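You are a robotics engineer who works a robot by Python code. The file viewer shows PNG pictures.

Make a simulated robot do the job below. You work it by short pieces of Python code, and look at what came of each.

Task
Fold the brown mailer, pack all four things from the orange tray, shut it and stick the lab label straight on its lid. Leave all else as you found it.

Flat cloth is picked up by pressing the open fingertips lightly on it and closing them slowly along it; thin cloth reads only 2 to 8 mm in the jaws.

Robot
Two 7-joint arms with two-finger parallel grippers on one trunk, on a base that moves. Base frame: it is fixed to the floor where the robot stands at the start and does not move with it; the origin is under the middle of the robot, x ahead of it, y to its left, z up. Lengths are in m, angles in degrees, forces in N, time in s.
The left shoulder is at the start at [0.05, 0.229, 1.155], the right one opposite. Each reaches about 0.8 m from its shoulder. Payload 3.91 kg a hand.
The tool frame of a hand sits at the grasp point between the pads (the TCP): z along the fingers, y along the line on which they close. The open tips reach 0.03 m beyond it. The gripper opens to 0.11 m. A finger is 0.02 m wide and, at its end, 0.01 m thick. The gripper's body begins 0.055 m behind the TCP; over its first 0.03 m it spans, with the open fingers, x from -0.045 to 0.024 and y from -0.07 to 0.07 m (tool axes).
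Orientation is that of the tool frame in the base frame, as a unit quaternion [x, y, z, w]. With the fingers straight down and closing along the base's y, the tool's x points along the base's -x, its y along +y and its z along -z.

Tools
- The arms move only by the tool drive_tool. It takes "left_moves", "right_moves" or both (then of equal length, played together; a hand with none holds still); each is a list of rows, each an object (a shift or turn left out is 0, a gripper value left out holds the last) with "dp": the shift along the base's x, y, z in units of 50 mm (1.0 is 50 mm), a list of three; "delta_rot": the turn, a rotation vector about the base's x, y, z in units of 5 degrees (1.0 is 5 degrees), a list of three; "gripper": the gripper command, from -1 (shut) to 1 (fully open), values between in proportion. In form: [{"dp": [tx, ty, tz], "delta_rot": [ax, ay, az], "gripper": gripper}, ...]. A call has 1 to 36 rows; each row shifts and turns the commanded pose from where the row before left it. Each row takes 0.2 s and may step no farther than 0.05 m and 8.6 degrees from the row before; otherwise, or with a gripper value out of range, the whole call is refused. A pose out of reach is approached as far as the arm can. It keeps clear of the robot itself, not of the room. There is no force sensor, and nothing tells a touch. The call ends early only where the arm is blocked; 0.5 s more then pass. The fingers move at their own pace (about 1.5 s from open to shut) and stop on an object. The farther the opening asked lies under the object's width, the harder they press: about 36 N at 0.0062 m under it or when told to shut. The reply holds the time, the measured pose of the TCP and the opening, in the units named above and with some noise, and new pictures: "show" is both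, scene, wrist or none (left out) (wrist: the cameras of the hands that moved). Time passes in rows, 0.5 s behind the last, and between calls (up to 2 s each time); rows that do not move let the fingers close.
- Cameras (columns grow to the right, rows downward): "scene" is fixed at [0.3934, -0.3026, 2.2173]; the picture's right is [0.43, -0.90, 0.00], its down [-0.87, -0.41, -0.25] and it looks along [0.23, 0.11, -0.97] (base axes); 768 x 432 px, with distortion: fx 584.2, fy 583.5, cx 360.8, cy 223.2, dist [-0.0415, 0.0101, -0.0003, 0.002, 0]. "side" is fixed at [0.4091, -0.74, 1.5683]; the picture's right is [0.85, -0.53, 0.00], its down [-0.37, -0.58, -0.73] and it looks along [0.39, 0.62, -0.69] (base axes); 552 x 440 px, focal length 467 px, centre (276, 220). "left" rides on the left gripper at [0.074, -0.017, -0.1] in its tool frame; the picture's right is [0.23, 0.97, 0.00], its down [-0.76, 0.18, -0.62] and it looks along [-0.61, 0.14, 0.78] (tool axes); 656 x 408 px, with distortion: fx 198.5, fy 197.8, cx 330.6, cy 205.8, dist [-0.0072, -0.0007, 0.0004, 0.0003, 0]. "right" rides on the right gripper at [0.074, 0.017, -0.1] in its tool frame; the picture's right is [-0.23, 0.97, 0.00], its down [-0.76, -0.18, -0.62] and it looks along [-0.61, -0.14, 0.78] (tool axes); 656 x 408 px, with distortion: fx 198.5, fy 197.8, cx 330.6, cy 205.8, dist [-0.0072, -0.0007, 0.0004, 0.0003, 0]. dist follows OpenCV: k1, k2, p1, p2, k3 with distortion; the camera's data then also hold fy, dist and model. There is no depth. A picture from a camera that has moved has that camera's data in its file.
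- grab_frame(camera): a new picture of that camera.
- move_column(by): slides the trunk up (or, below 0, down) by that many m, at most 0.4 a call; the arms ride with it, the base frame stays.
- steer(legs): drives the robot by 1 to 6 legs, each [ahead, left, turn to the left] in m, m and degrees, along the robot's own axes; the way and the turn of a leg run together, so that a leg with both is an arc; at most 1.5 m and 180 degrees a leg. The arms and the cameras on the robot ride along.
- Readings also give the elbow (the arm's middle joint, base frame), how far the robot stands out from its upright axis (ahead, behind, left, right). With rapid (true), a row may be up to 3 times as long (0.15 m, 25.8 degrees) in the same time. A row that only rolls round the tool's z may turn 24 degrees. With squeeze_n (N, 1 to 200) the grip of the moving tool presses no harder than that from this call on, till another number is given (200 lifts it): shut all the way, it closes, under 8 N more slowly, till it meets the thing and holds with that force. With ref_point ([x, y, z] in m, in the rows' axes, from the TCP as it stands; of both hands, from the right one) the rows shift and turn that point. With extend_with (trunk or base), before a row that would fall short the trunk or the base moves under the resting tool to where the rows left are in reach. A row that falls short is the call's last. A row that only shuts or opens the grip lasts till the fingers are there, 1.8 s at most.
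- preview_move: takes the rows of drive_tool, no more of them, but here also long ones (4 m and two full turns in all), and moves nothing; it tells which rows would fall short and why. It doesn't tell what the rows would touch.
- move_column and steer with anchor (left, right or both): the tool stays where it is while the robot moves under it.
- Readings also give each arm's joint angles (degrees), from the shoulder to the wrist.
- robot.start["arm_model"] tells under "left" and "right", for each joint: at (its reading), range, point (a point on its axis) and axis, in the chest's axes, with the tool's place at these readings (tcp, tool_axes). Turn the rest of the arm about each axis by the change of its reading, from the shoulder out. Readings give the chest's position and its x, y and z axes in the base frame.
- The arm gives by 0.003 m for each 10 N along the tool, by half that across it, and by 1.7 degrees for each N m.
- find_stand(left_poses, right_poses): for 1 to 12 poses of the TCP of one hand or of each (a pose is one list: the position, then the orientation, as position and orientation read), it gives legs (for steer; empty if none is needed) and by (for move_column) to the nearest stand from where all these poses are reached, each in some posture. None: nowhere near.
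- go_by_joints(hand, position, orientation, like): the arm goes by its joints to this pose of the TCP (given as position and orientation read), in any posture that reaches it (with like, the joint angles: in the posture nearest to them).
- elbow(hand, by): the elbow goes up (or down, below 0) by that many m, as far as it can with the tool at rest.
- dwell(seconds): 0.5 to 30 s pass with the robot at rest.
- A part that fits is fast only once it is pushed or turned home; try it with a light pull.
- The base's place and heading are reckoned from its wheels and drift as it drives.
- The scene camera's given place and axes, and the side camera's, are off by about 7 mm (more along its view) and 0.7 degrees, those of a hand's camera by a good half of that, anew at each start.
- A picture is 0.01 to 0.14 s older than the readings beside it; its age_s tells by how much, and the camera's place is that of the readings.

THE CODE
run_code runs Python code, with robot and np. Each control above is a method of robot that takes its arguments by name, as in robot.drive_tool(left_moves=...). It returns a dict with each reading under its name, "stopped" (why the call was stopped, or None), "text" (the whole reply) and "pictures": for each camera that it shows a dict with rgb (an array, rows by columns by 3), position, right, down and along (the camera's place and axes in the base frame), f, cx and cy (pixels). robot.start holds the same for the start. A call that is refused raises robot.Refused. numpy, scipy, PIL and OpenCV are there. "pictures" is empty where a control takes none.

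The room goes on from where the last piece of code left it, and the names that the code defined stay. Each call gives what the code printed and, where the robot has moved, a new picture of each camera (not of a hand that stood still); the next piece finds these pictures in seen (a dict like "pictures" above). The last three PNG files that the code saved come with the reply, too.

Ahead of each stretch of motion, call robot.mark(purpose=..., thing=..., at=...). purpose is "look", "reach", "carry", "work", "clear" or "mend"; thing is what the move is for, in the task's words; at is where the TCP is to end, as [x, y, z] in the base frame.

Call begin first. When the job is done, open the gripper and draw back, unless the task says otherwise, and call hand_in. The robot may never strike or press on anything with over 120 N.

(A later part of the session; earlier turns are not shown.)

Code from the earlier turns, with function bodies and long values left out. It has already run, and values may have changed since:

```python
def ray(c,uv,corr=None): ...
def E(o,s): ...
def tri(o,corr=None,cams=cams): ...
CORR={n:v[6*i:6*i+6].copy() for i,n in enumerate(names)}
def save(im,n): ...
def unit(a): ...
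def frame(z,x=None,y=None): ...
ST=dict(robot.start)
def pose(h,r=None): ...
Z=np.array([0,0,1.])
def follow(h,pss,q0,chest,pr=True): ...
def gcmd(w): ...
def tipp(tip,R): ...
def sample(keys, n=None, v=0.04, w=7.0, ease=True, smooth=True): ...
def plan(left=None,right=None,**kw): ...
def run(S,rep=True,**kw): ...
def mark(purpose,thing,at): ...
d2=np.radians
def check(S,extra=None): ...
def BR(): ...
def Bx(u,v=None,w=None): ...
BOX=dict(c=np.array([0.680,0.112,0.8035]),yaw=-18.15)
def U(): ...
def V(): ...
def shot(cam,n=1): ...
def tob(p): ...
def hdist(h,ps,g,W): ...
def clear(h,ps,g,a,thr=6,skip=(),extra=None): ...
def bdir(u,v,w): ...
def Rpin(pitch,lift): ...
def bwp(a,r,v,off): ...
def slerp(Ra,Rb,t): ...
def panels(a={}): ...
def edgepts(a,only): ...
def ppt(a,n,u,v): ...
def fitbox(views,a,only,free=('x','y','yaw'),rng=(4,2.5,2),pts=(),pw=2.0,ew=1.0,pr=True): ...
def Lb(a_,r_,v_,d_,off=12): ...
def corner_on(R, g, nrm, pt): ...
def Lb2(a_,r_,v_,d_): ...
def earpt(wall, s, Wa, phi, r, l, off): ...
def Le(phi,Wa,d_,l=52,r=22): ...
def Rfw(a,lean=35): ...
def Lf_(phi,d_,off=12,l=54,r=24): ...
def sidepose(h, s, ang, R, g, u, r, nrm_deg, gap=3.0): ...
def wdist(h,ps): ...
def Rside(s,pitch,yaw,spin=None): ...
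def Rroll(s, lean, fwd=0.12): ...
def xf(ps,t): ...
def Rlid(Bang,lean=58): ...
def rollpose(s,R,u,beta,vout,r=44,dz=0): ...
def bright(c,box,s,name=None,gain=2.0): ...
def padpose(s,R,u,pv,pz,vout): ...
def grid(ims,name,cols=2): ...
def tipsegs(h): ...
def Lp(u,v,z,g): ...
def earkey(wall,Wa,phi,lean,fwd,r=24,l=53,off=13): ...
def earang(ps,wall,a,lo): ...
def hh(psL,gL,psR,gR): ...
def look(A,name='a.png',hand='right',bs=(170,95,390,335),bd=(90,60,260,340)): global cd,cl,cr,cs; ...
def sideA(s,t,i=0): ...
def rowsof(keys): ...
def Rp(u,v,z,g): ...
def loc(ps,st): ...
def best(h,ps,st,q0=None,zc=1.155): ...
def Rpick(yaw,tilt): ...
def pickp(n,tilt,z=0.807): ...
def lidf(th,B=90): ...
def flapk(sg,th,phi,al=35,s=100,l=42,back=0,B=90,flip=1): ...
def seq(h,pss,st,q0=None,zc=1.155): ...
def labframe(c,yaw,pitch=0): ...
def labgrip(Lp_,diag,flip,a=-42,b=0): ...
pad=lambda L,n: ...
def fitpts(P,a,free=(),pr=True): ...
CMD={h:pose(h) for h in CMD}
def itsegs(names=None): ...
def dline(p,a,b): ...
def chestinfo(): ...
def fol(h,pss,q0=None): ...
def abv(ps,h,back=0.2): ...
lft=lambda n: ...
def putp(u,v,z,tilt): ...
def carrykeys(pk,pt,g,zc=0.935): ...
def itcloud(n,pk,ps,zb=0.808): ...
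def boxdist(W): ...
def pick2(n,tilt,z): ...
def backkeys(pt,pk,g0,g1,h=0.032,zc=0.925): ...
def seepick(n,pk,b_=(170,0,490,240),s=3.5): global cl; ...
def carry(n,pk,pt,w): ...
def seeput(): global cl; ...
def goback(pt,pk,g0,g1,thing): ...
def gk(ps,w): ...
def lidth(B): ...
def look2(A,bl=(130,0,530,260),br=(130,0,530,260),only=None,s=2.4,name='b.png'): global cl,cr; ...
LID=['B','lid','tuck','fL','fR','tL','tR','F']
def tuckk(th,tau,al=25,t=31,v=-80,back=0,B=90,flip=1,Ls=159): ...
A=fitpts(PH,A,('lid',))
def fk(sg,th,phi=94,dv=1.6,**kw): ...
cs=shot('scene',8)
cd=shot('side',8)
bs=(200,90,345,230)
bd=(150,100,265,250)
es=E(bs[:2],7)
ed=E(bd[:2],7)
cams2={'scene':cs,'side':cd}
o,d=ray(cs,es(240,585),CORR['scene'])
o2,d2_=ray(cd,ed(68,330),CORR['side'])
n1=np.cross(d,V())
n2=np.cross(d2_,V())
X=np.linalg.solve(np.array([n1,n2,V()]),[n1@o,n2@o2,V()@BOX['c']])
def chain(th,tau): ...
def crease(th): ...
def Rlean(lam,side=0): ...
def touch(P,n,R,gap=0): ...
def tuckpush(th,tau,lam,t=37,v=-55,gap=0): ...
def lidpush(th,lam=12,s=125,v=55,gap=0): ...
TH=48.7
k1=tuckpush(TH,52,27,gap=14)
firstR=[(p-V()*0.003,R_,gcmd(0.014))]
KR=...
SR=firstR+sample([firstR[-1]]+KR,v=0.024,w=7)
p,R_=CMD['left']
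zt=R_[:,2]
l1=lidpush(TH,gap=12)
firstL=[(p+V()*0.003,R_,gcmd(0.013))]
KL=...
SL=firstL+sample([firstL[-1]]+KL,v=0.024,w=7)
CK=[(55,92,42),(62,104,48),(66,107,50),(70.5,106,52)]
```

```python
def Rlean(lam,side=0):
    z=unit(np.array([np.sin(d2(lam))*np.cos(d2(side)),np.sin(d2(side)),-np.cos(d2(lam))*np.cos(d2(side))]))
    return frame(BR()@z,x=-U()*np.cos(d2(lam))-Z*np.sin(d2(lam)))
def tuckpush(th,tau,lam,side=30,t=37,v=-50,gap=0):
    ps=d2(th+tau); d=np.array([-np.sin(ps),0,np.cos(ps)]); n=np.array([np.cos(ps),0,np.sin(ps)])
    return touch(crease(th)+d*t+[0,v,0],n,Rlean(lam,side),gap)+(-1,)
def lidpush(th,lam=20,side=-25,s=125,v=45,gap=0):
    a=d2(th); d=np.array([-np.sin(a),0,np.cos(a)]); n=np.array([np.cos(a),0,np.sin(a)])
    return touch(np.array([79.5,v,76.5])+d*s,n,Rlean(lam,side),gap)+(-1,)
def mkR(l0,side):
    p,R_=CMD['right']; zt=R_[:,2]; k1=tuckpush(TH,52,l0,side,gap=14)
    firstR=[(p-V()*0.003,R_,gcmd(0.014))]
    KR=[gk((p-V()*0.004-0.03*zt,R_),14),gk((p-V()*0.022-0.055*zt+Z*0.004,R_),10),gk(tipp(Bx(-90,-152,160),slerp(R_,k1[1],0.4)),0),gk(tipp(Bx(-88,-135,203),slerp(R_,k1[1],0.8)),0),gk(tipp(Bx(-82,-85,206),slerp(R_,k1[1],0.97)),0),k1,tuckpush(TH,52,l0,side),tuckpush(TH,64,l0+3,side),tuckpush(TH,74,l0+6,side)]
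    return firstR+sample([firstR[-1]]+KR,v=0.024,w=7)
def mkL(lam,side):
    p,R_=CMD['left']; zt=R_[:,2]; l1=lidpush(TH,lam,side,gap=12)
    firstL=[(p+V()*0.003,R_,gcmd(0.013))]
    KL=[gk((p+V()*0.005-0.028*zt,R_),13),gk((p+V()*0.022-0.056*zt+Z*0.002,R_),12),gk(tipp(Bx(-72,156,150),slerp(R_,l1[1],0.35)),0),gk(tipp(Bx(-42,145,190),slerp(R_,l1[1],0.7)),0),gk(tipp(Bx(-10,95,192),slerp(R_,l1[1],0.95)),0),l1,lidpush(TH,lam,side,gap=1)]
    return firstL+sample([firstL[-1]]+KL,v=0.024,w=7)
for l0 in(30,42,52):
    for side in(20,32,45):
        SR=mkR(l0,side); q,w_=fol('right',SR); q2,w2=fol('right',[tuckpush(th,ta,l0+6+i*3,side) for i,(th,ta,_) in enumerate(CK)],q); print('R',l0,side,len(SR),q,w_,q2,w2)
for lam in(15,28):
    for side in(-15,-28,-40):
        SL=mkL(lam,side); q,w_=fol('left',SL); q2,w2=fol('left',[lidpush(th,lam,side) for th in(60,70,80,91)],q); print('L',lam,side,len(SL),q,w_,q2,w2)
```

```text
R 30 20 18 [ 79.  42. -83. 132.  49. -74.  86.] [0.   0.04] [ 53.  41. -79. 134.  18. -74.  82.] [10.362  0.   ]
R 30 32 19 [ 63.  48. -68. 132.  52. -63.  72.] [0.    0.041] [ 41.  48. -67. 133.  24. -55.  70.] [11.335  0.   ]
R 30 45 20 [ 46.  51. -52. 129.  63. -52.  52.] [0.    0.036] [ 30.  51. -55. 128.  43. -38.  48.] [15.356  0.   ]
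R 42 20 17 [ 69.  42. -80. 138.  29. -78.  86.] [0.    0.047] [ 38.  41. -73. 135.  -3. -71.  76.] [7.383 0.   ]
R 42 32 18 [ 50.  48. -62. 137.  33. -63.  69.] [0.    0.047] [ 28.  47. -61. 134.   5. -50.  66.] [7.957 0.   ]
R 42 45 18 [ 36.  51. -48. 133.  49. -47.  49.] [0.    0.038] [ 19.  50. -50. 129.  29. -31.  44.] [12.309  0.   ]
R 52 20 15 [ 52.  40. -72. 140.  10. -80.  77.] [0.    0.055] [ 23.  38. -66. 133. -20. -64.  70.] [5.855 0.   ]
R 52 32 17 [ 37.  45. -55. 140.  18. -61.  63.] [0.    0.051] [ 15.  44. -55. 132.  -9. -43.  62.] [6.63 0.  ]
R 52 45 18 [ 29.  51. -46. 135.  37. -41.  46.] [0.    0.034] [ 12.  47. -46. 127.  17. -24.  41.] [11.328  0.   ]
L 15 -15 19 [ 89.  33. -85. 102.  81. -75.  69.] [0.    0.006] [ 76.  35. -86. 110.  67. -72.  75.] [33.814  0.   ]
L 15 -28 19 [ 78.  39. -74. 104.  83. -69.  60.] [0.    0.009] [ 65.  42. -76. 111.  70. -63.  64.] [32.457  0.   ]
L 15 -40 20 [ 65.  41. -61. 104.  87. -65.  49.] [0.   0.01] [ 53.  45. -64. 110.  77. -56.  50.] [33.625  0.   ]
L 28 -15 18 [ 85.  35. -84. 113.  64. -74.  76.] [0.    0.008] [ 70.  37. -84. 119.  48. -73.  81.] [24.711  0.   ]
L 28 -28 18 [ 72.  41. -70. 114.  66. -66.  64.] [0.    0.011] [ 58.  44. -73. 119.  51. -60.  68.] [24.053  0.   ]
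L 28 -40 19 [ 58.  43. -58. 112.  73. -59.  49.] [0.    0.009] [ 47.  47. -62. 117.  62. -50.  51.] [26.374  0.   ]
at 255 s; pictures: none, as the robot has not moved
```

```python
st_,zc=chestinfo()
SR=mkR(30,45)
q,w_=follow('right',[loc(p[:2],st_) for p in SR],ST['right_joint angles'],np.array([0,0,zc]))
print([round(np.linalg.norm(loc(p[:2],st_)[0]-0.19*loc(p[:2],st_)[1][:,2]-[0.05,-0.229,zc]),2) for p in SR])
SL=mkL(15,-28)
q,w_=follow('left',[loc(p[:2],st_) for p in SL[:12]],ST['left_joint angles'],np.array([0,0,zc]))
```

```text
[ 27.  34. -70. 121. -45. -77.  85.] err 0.000 m 23 [ 0.18 -0.39  0.92]
   [ 18.  31. -61. 122. -49. -72.  79.] err 0.000 m 22 [ 0.14 -0.37  0.9 ]
   [ 10.  28. -56. 125. -52. -69.  74.] err 0.000 m 19 [ 0.11 -0.36  0.88]
   [  3.  29. -52. 129. -55. -66.  72.] err 0.000 m 15 [ 0.08 -0.36  0.88]
   [ -2.  29. -49. 132. -55. -64.  70.] err 0.000 m 12 [ 0.06 -0.37  0.88]
   [ -4.  31. -45. 137. -47. -63.  66.] err 0.000 m 7 [ 0.05 -0.38  0.88]
   [ -3.  35. -40. 142. -33. -63.  62.] err 0.000 m 2 [ 0.05 -0.4   0.89]
   [ -0.  41. -34. 144. -14. -64.  59.] err 0.019 m 0 [ 0.07 -0.42  0.91]
   [  4.  47. -30. 144.   3. -65.  59.] err 0.035 m 0 [ 0.08 -0.45  0.94]
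   [  9.  52. -27. 144.  17. -64.  60.] err 0.036 m 0 [ 0.1  -0.47  0.96]
   [ 16.  56. -26. 144.  32. -63.  60.] err 0.026 m 0 [ 0.12 -0.48  0.99]
   [ 23.  60. -27. 144.  46. -61.  58.] err 0.005 m 0 [ 0.13 -0.49  1.01]
   [ 29.  62. -29. 141.  58. -59.  55.] err 0.000 m 3 [ 0.14 -0.5   1.03]
   [ 34.  62. -32. 137.  68. -58.  51.] err 0.000 m 7 [ 0.15 -0.5   1.04]
   [ 41.  58. -36. 133.  74. -60.  49.] err 0.000 m 11 [ 0.18 -0.48  1.03]
   [ 46.  53. -42. 130.  75. -61.  51.] err 0.000 m 14 [ 0.2  -0.47  1.03]
   [ 49.  49. -47. 129.  73. -61.  54.] err 0.000 m 15 [ 0.22 -0.46  1.03]
   [ 49.  49. -50. 128.  71. -58.  53.] err 0.000 m 16 [ 0.22 -0.45  1.03]
   [ 47.  50. -51. 129.  66. -54.  52.] err 0.000 m 15 [ 0.21 -0.46  1.02]
   [ 46.  51. -52. 129.  63. -52.  52.] err 0.000 m 15 [ 0.21 -0.46  1.02]
[np.float64(0.33), np.float64(0.33), np.float64(0.32), np.float64(0.3), np.float64(0.28), np.float64(0.26), np.float64(0.24), np.float64(0.22), np.float64(0.21), np.float64(0.21), np.float64(0.21), np.float64(0.22), np.float64(0.24), np.float64(0.26), np.float64(0.28), np.float64(0.29), np.float64(0.3), np.float64(0.31), np.float64(0.3), np.float64(0.3)]
   [ 35.  37. -79. 122. -42. -83.  91.] err 0.000 m 22 [0.2  0.4  0.95]
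   [ 22.  34. -67. 123. -47. -76.  83.] err 0.000 m 21 [0.16 0.39 0.91]
   [ 13.  32. -59. 126. -51. -72.  77.] err 0.000 m 18 [0.12 0.38 0.89]
   [  4.  31. -54. 130. -55. -69.  74.] err 0.000 m 14 [0.08 0.38 0.88]
   [ -1.  32. -49. 133. -54. -66.  72.] err 0.000 m 11 [0.06 0.38 0.88]
   [ -3.  32. -44. 138. -44. -66.  65.] err 0.000 m 6 [0.05 0.38 0.89]
   [ -1.  34. -38. 143. -26. -69.  57.] err 0.000 m 1 [0.06 0.39 0.89]
   [  4.  35. -32. 144.  -7. -76.  52.] err 0.009 m 0 [0.09 0.4  0.9 ]
   [ 12.  38. -29. 144.   8. -81.  53.] err 0.009 m 0 [0.12 0.41 0.91]
   [ 23.  44. -31. 143.  24. -84.  58.] err 0.000 m 1 [0.16 0.44 0.95]
   [ 37.  51. -37. 139.  40. -82.  63.] err 0.000 m 5 [0.19 0.46 1.  ]
   [ 50.  54. -45. 134.  53. -79.  65.] err 0.000 m 10 [0.21 0.47 1.04]
at 255 s; pictures: none, as the robot has not moved
```

```python
def mkR(l0,side):
    p,R_=CMD['right']; zt=R_[:,2]; k1=tuckpush(TH,52,l0,side,gap=14)
    firstR=[(p-V()*0.003,R_,gcmd(0.013))]
    KR=[gk((p-V()*0.004-0.028*zt,R_),13),gk((p-V()*0.012-0.047*zt,R_),13),gk(tipp(Bx(-64,-143,124),Rlean(72,6)),6),gk(tipp(Bx(-52,-150,160),Rlean(48,14)),0),gk(tipp(Bx(-58,-138,200),Rlean(32,side-9)),0),gk(tipp(Bx(-72,-90,205),Rlean(l0,side-2)),0),k1,tuckpush(TH,52,l0,side),tuckpush(TH,64,l0+2,side),tuckpush(TH,74,l0+4,side)]
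    return firstR+sample([firstR[-1]]+KR,v=0.022,w=7.5)
def mkL(lam,side):
    p,R_=CMD['left']; zt=R_[:,2]; l1=lidpush(TH,lam,side,gap=12)
    firstL=[(p+V()*0.003,R_,gcmd(0.012))]
    KL=[gk((p+V()*0.005-0.028*zt,R_),12),gk((p+V()*0.014-0.047*zt,R_),12),gk(tipp(Bx(-63,145,122),Rlean(73,-6)),6),gk(tipp(Bx(-45,152,155),Rlean(48,-13)),0),gk(tipp(Bx(-20,140,186),Rlean(27,side+8)),0),gk(tipp(Bx(0,90,186),Rlean(lam,side+1)),0),l1,lidpush(TH,lam,side,gap=1)]
    return firstL+sample([firstL[-1]]+KL,v=0.022,w=7.5)
SR=mkR(30,36); print(len(SR),fol('right',SR))
for b_ in SR: print(tob(b_[0]+0.03*b_[1][:,2]).round(),clear('right',b_[:2],(b_[2]+1)*0.055,chain(TH,52),thr=10),hh(CMD['left'],0.003,b_,0))
SL=mkL(15,-25); print(len(SL),fol('left',SL))
for b_ in SL: print(tob(b_[0]+0.03*b_[1][:,2]).round(),clear('left',b_[:2],(b_[2]+1)*0.055,chain(TH,74),thr=10),hh(b_,0,SR[-1],0))
CK=[(55,92,39),(62,104,44),(66,107,46),(70.5,106,48)]
for th,ta,la in CK:
    a_=lidpush(th,15,-25); b_=tuckpush(th,ta,la,36); print(th,hh(a_,0,b_,0),clear('right',b_[:2],0,chain(th,ta),thr=12),clear('left',a_[:2],0,chain(th,ta),thr=12))
print(fol('right',[tuckpush(*k,36) for k in CK],fol('right',SR)[0]))
check({'right':SR})
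```

```text
21 (array([ 61.,  50., -66., 131.,  57., -58.,  67.]), array([3.311, 0.   ]))
[ -20. -114.  110.] ['conn/tuck 5', 'tip/fR 5', 'finger/fR 5'] ('body', 96)
[ -27. -112.  111.] ['tip/fR 5', 'finger/fR 4'] ('body', 95)
[ -42. -112.  113.] ['tip/fR 4', 'finger/fR 4'] ('body', 95)
[ -61. -118.  114.] ['tip/fR 2'] ('body', 102)
[ -69. -124.  117.] ['tip/fR 8'] ('body', 111)
[ -66. -137.  121.] [] ('body', 132)
[ -63. -144.  126.] [] ('body', 146)
[ -60. -148.  133.] [] ('body', 154)
[ -55. -151.  143.] [] ('body', 161)
[ -52. -151.  153.] [] ('body', 169)
[ -52. -149.  165.] [] ('body', 178)
[ -54. -146.  180.] [] ('body', 192)
[ -57. -142.  194.] [] ('tip', 193)
[ -58. -137.  201.] [] ('tip', 190)
[ -63. -119.  203.] [] ('tip', 174)
[-71. -96. 205.] [] ('tip', 152)
[-76. -74. 204.] [] ('tip', 131)
[-81. -53. 200.] [] ('tip', 111)
[-78. -50. 187.] ['tip/tuck 6'] ('tip', 103)
[-77. -50. 173.] ['tip/tuck -5', 'finger/tuck 3'] ('tip', 98)
[-75. -50. 167.] ['tip/tuck -5', 'finger/tuck -2'] ('tip', 97)
20 (array([ 81.,  38., -77., 104.,  82., -70.,  62.]), array([3.463, 0.   ]))
[-20. 114. 110.] ['finger/tuck 9', 'body/tuck 1', 'tip/fL 4', 'finger/fL 5'] ('tip', 100)
[-28. 113. 111.] ['finger/tuck 9', 'body/tuck 8', 'tip/fL 4', 'finger/fL 4'] ('tip', 100)
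[-42. 113. 113.] ['finger/tuck 9', 'tip/fL 5', 'finger/fL 5'] ('tip', 104)
[-62. 119. 115.] ['tip/fL 2'] ('tip', 117)
[-69. 131. 117.] ['tip/fL 8'] ('tip', 132)
[-65. 143. 120.] [] ('tip', 147)
[-60. 146. 125.] [] ('tip', 152)
[-55. 148. 133.] [] ('tip', 156)
[-51. 149. 142.] [] ('tip', 160)
[-46. 151. 152.] [] ('tip', 166)
[-40. 153. 163.] [] ('tip', 171)
[-31. 150. 175.] [] ('body', 173)
[-23. 144. 185.] [] ('body', 169)
[-17. 134. 186.] [] ('body', 163)
[-10. 115. 186.] [] ('body', 154)
[ -2.  94. 186.] [] ('tip', 140)
[  4.  73. 185.] [] ('tip', 124)
[  4.  51. 180.] [] ('tip', 106)
[ -1.  44. 174.] ['tip/lid 9'] ('tip', 97)
[ -6.  45. 168.] ['tip/lid 2', 'finger/lid 8'] ('tip', 94)
55 ('tip', 92) ['tip/tuck 3'] ['tip/lid 1', 'finger/lid 9']
62 ('tip', 90) ['tip/tuck 3'] ['tip/lid 2', 'finger/lid 11']
66 ('tip', 89) ['tip/tuck 3', 'finger/tuck 12'] ['tip/lid 2', 'finger/lid 11']
70.5 ('tip', 89) ['tip/F 6', 'tip/tuck 3', 'finger/tuck 12'] ['tip/lid 2']
(array([ 36.,  50., -64., 132.,  23., -48.,  65.]), array([11.16,  0.  ]))
21 rows (every 1): every row is in reach
at 255 s; pictures: scene, side
```

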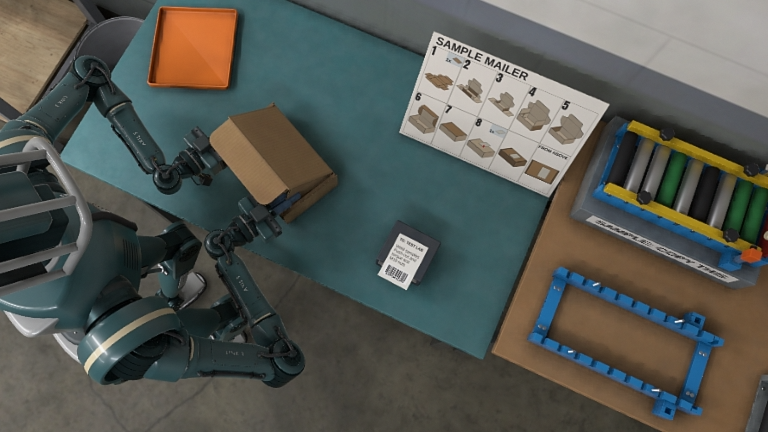

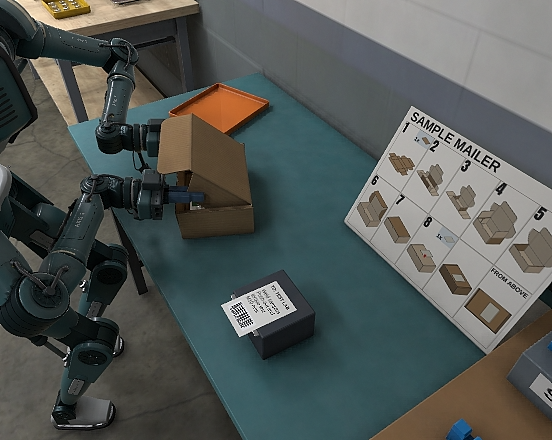

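```python
def mkR(l0,side):
    p,R_=CMD['right']; zt=R_[:,2]; k1=tuckpush(TH,52,l0,side,gap=14)
    firstR=[(p-V()*0.003,R_,gcmd(0.013))]
    KR=[gk((p-V()*0.004-0.028*zt,R_),13),gk((p-V()*0.009-0.049*zt,R_),13),gk(tipp(Bx(-66,-143,124),Rlean(72,6)),6),gk(tipp(Bx(-52,-150,160),Rlean(48,14)),0),gk(tipp(Bx(-58,-138,200),Rlean(32,side-9)),0),gk(tipp(Bx(-72,-90,205),Rlean(l0,side-2)),0),k1,tuckpush(TH,52,l0,side)+(1.5,),tuckpush(TH,61,l0+2,side)+(2,)]
    return firstR+sample([firstR[-1]]+KR,v=0.022,w=7.5)
SR=mkR(30,36); print(len(SR),fol('right',SR))
mark('reach','mailer: lid tuck',SR[-1][0]); run({'right':SR})
A2=chain(TH,61); look(A2,bs=(190,45,410,285),bd=(130,40,300,320)); look2(A2,only=LID+['sL','sR'])
```

```text
21 (array([ 63.,  50., -66., 130.,  61., -60.,  67.]), array([3.096, 0.   ]))
left [0.7573 0.2092 0.9175] err mm [-1.6  1.4  1. ] deg [-0.4 -1.1  0.2] w 0.0021 [56.9, 36.2, -103.5, 121.9, -34.6, -95.0, 105.0]
right [0.6432 0.0656 1.0035] err mm [-3.6  0.7  2.9] deg [ 0.2 -0.4 -0.1] w 0.0 [65.5, 51.2, -67.7, 131.4, 61.4, -58.4, 68.8]
t 259.3 chest [0.2994, 0.3033, 1.1538] stopped None
at 259 s; pictures: scene, right, side, a.png, b.png
```

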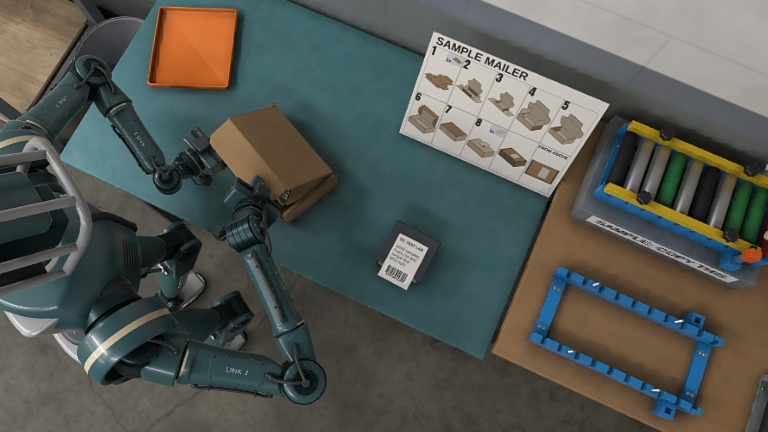

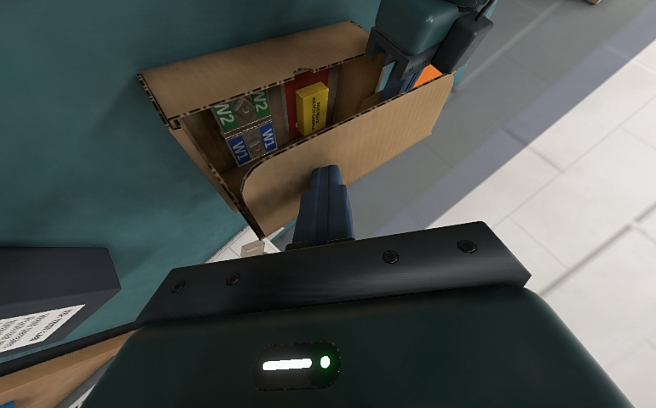

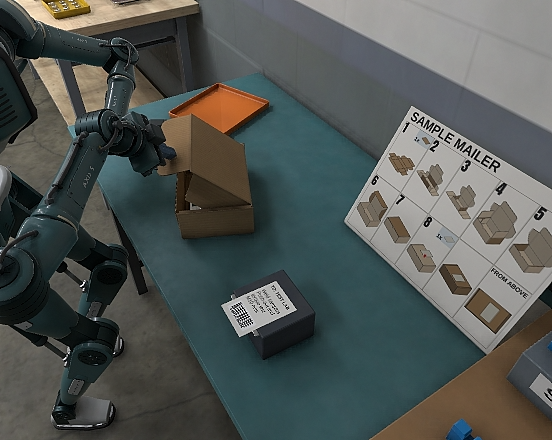

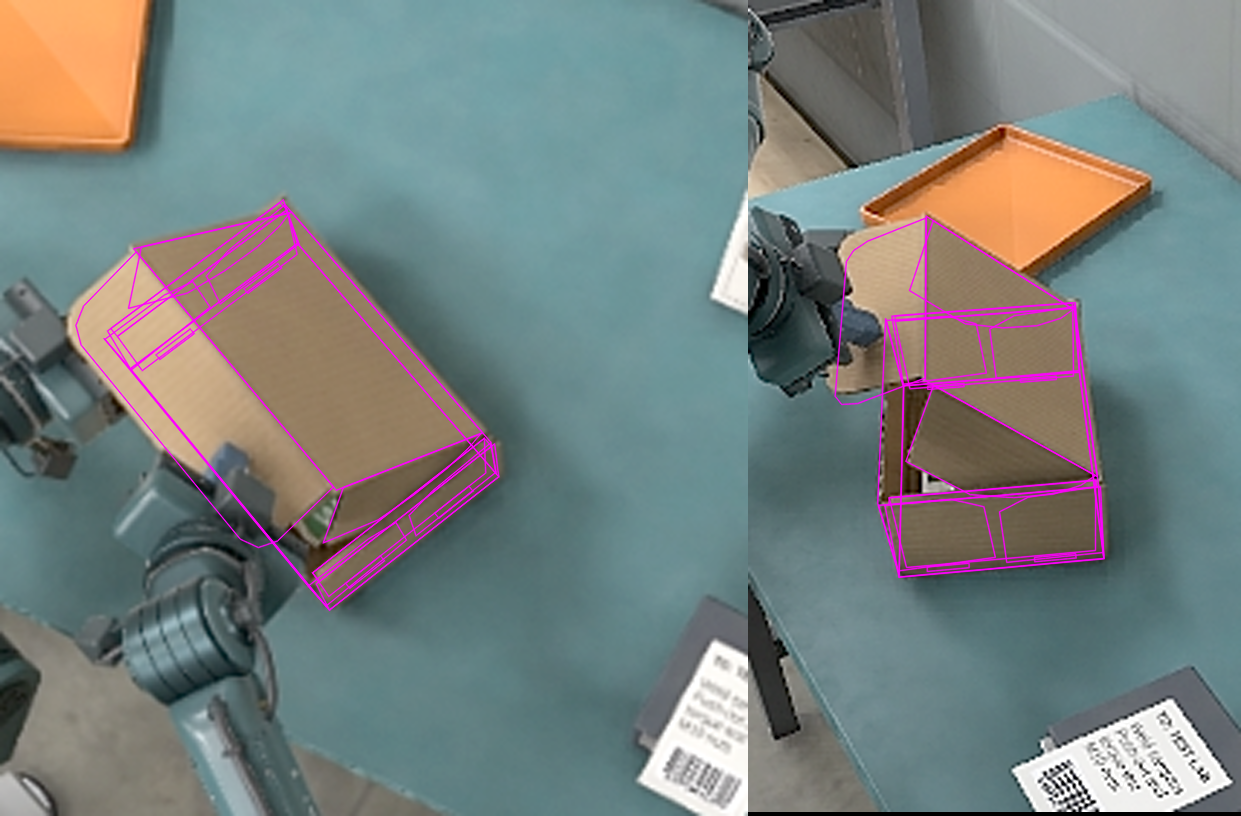

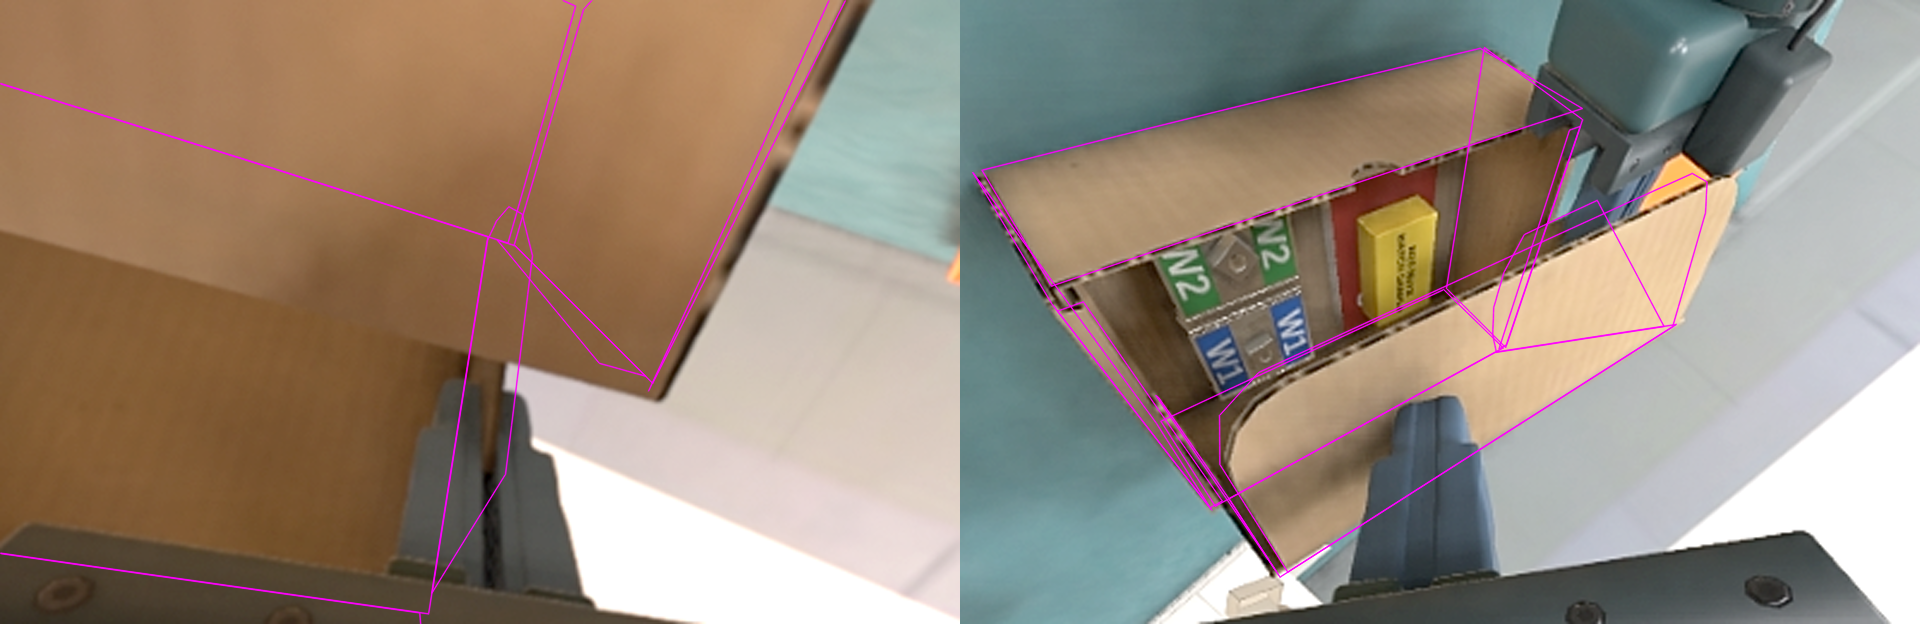

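```python
def mkL(lam,side):
    p,R_=CMD['left']; zt=R_[:,2]; l1=lidpush(TH,lam,side,gap=12)
    firstL=[(p+V()*0.003,R_,gcmd(0.012))]
    KL=[gk((p+V()*0.005-0.028*zt,R_),12),gk((p+V()*0.010-0.049*zt,R_),12),gk(tipp(Bx(-65,145,122),Rlean(73,-6)),6),gk(tipp(Bx(-45,152,155),Rlean(48,-13)),0),gk(tipp(Bx(-20,140,190),Rlean(27,side+8)),0),gk(tipp(Bx(2,90,192),Rlean(lam,side+1)),0),l1,lidpush(TH,lam,side,gap=1)]
    return firstL+sample([firstL[-1]]+KL,v=0.022,w=7.5)
SL=mkL(15,-25); print(len(SL),fol('left',SL))
mark('reach','mailer: lid top',SL[-1][0]); run({'left':SL})
A2=chain(TH,61); look(A2,bs=(190,45,410,285),bd=(130,40,300,320)); look2(A2,only=LID+['sL','sR'])
```

```text
20 (array([ 81.,  38., -77., 104.,  83., -70.,  63.]), array([2.952, 0.   ]))
left [0.7692 0.1456 0.9991] err mm [-0.9  0.4  1.7] deg [-0.2 -0.   0.1] w 0.0002 [89.9, 38.5, -88.5, 104.3, 87.5, -62.6, 63.5]
right [0.6445 0.0649 1.002 ] err mm [-2.3  0.   1.4] deg [ 0.2 -0.1 -0.1] w 0.0 [65.0, 51.1, -68.1, 131.1, 61.0, -58.1, 68.6]
t 263.6 chest [0.2987, 0.3032, 1.158] stopped None
at 264 s; pictures: scene, left, side, a.png, b.png
```

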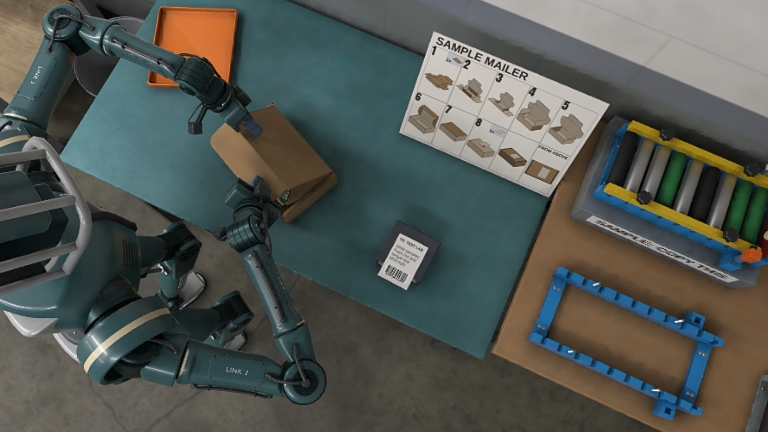

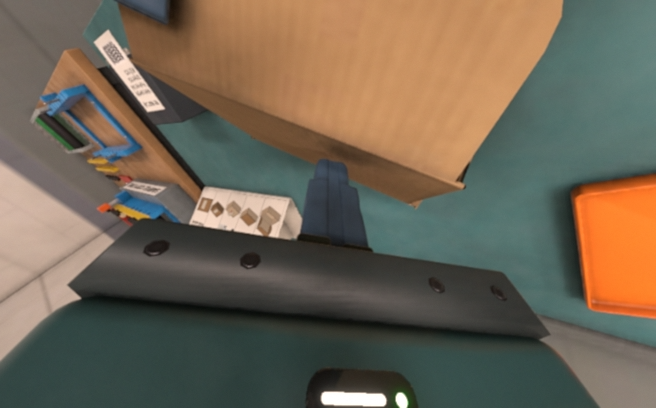

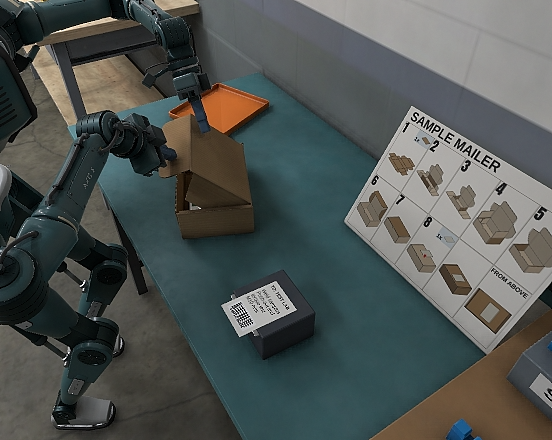

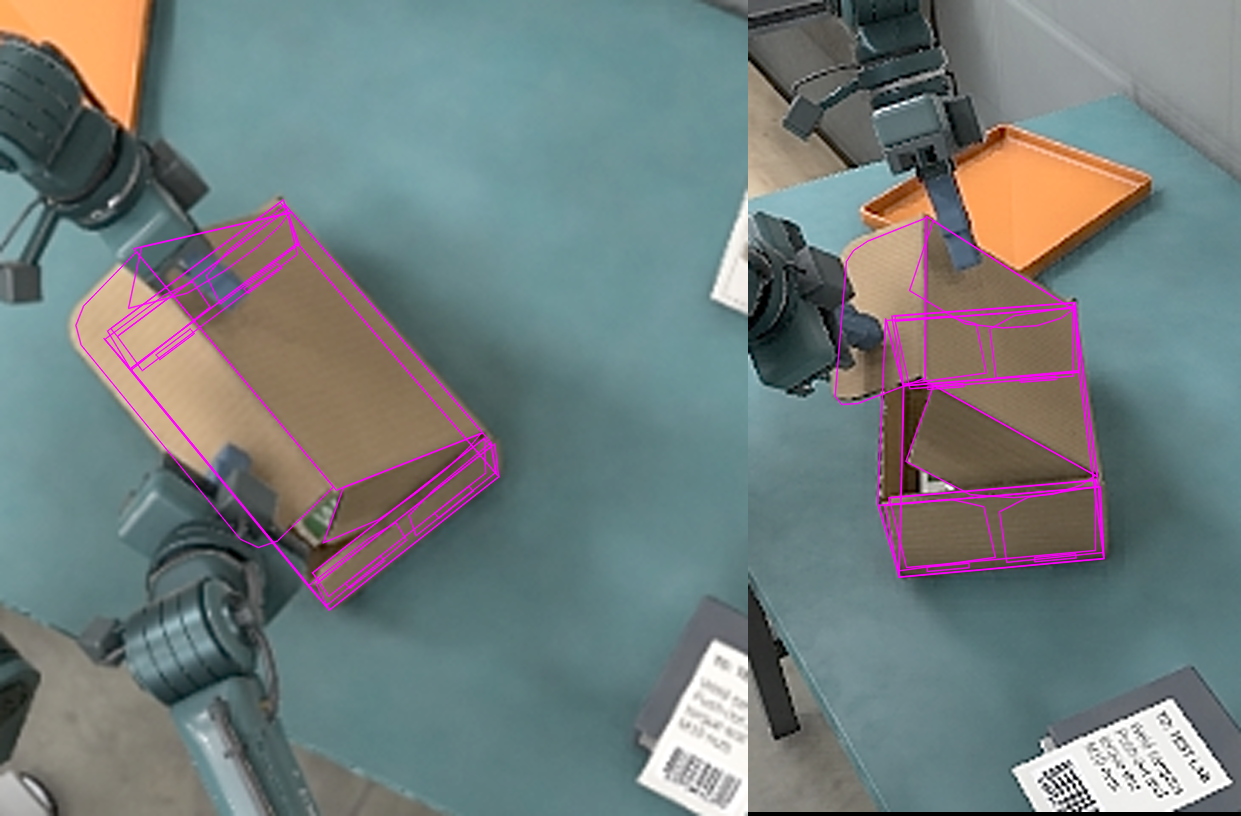

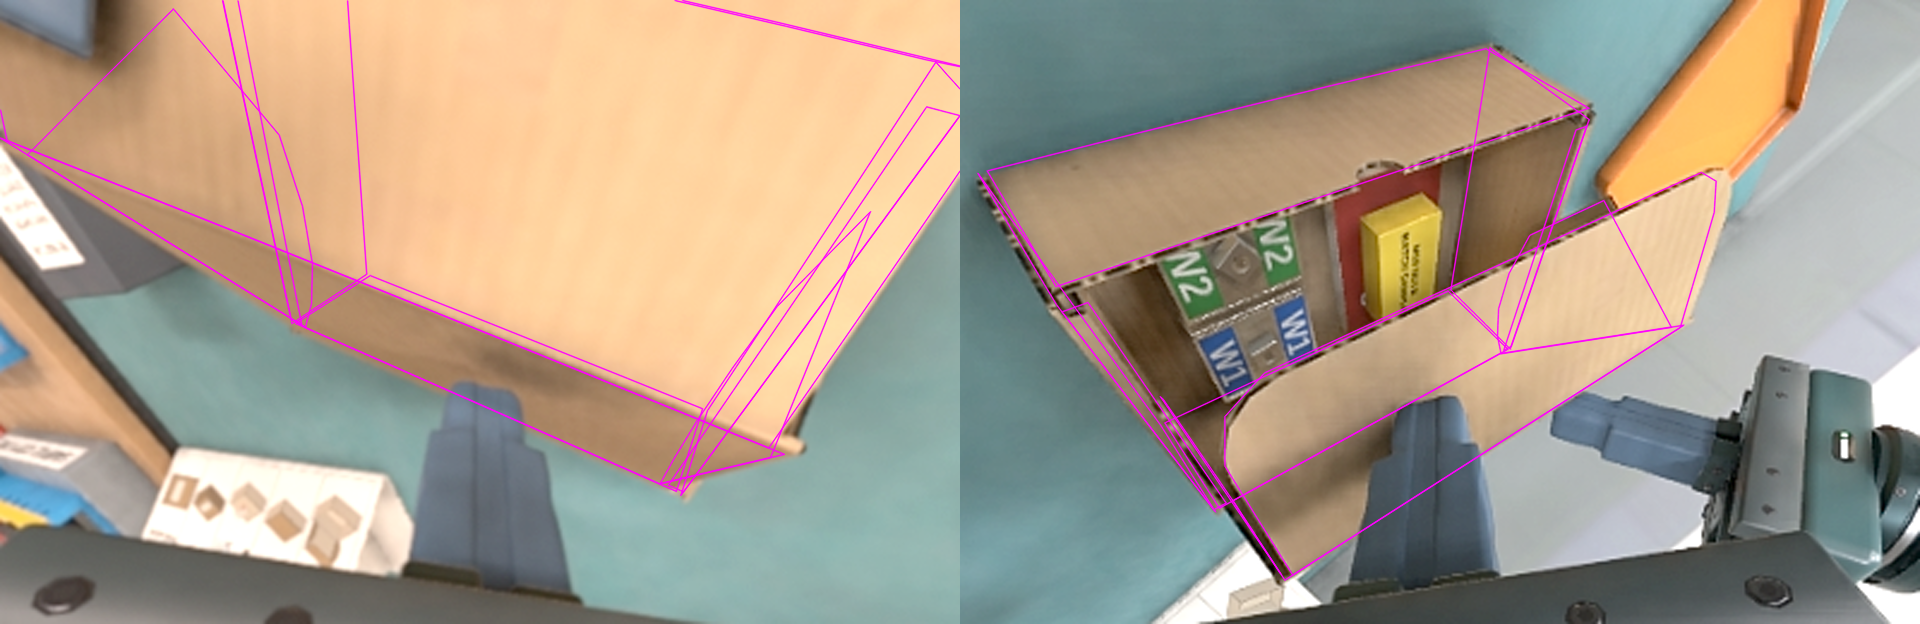

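```python
CK=[(49.5,76,35),(52,92,40),(56,103,44),(60.5,108,46)]
S=plan(left=[lidpush(th,15,-25,gap=-2) for th,ta,la in CK],right=[tuckpush(th,ta,la,36,gap=-1.5) for th,ta,la in CK],v=0.007,w=3); print(len(S['left']),fol('right',S['right']))
mark('work','mailer: fold the tuck in and lower the lid',S['right'][-1][0]); run(S)
A2=chain(60.5,108); look(A2,bs=(190,45,410,285),bd=(130,40,300,320)); look2(A2,only=LID+['sL','sR'])
```

```text
11 (array([ 40.,  49., -61., 132.,  32., -52.,  63.]), array([11.432,  0.   ]))
left [0.7523 0.1542 0.977 ] err mm [-0.9  1.   2.3] deg [-0.2 -0.   0.1] w 0.0002 [87.6, 40.1, -89.8, 108.8, 83.4, -60.7, 66.9]
right [0.6424 0.067  0.9419] err mm [-2.4  1.1  1.6] deg [0.2 0.1 0.1] w 0.0 [50.1, 52.5, -71.8, 133.1, 29.7, -48.3, 71.3]
t 266.2 chest [0.2984, 0.3033, 1.158] stopped None
at 266 s; pictures: scene, right, left, side, a.png, b.png
```

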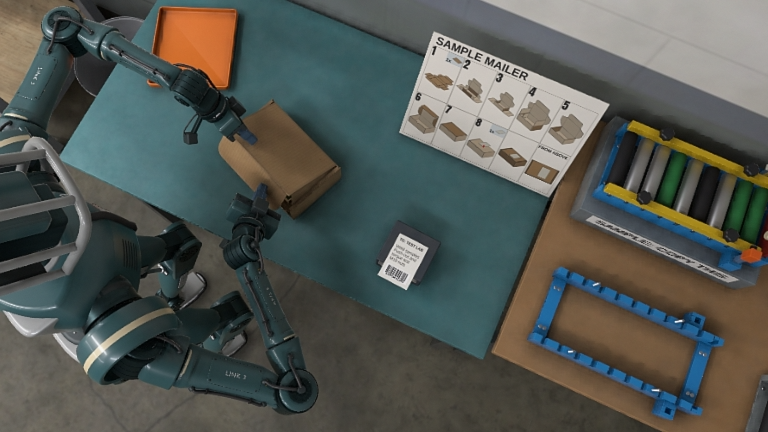

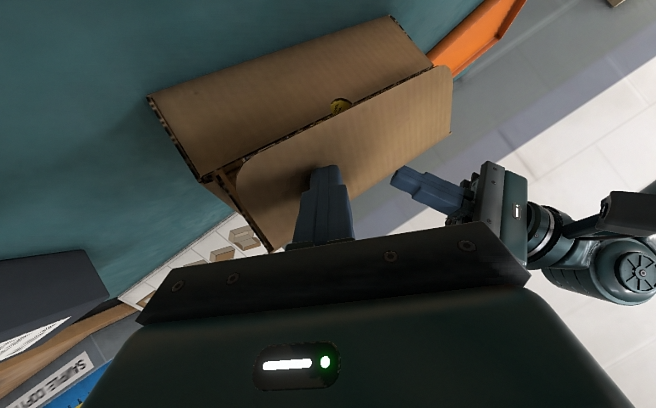

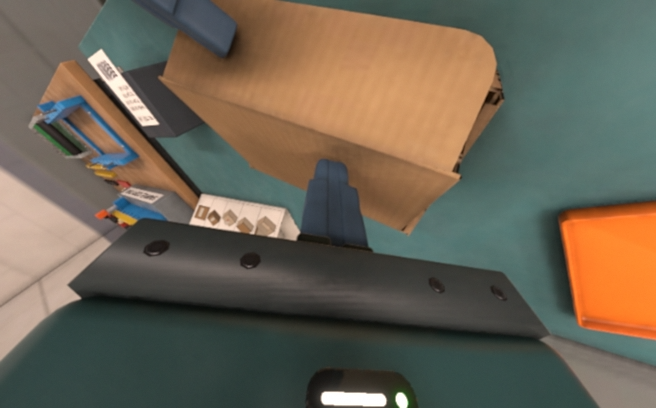

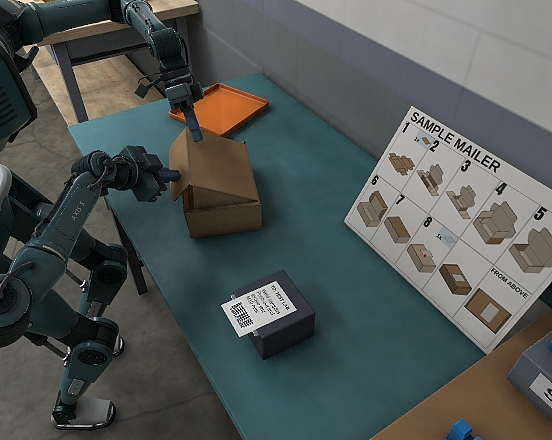

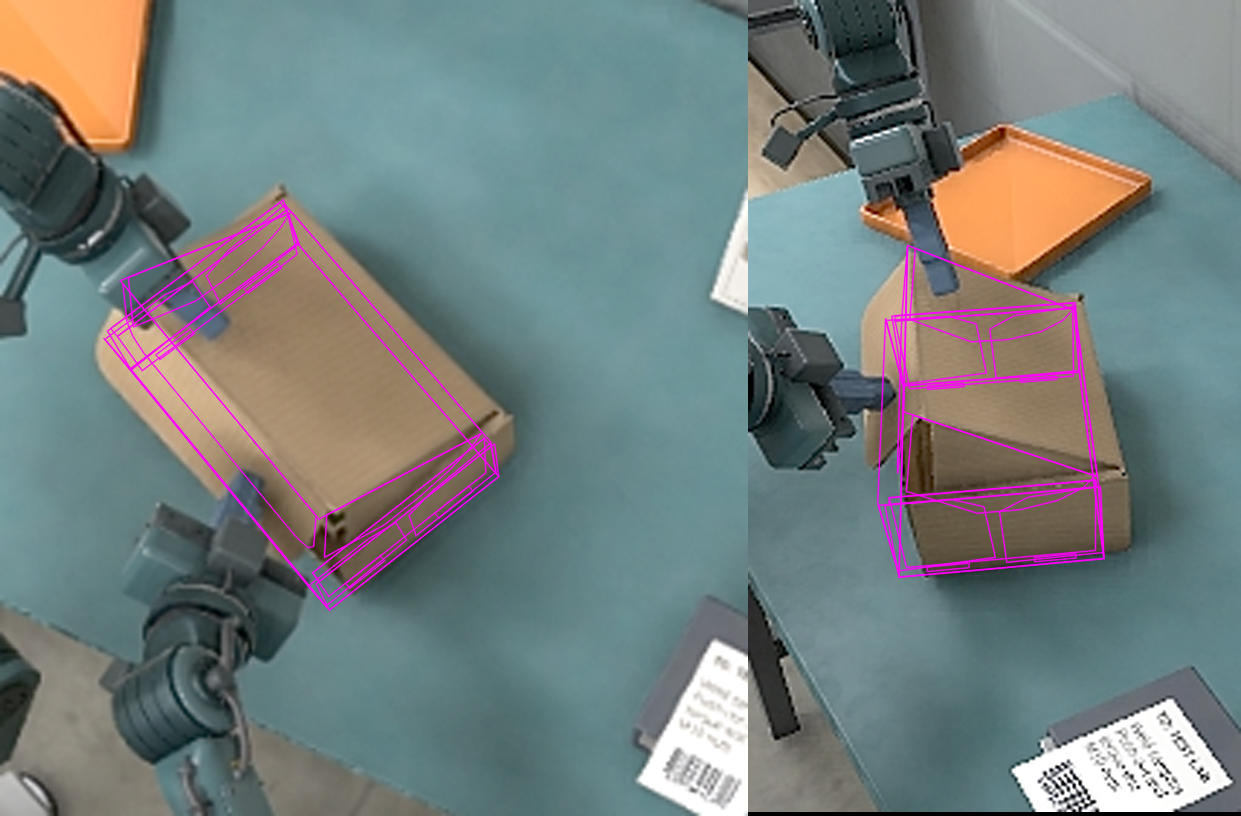

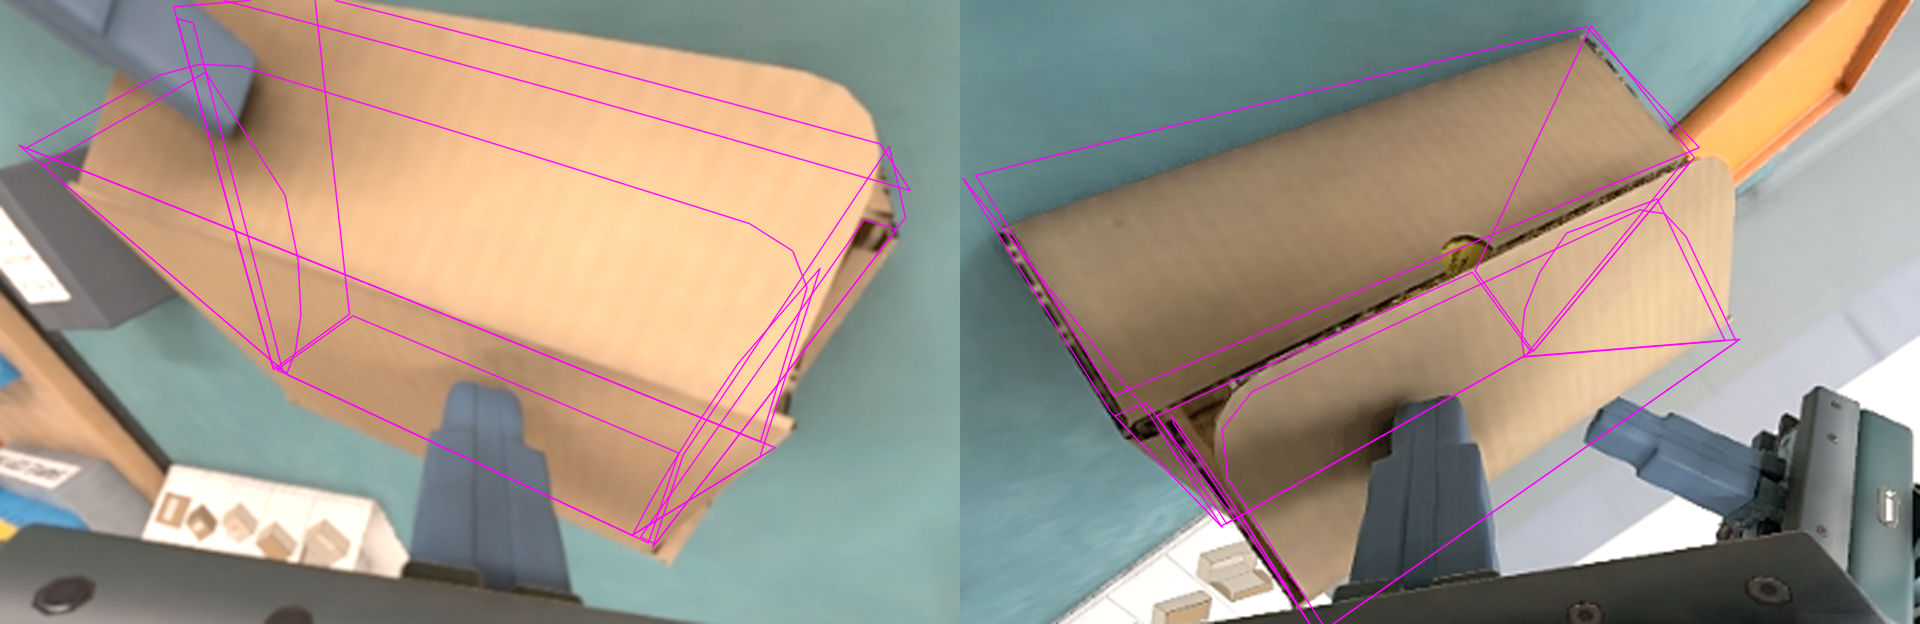

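```python
cs=shot('scene',8); cd=shot('side',8); cr=shot('right',6)
bs=(205,90,350,230); bd=(155,110,275,250)
grid([bright(cs,bs,6.5,gain=1.9),bright(cd,bd,6.5,gain=2.1)],'a.png')
br=(130,0,480,270); save(bright(cr,br,4,gain=2.0),'b.png')
```

```text
at 266 s; pictures: a.png, b.png
```

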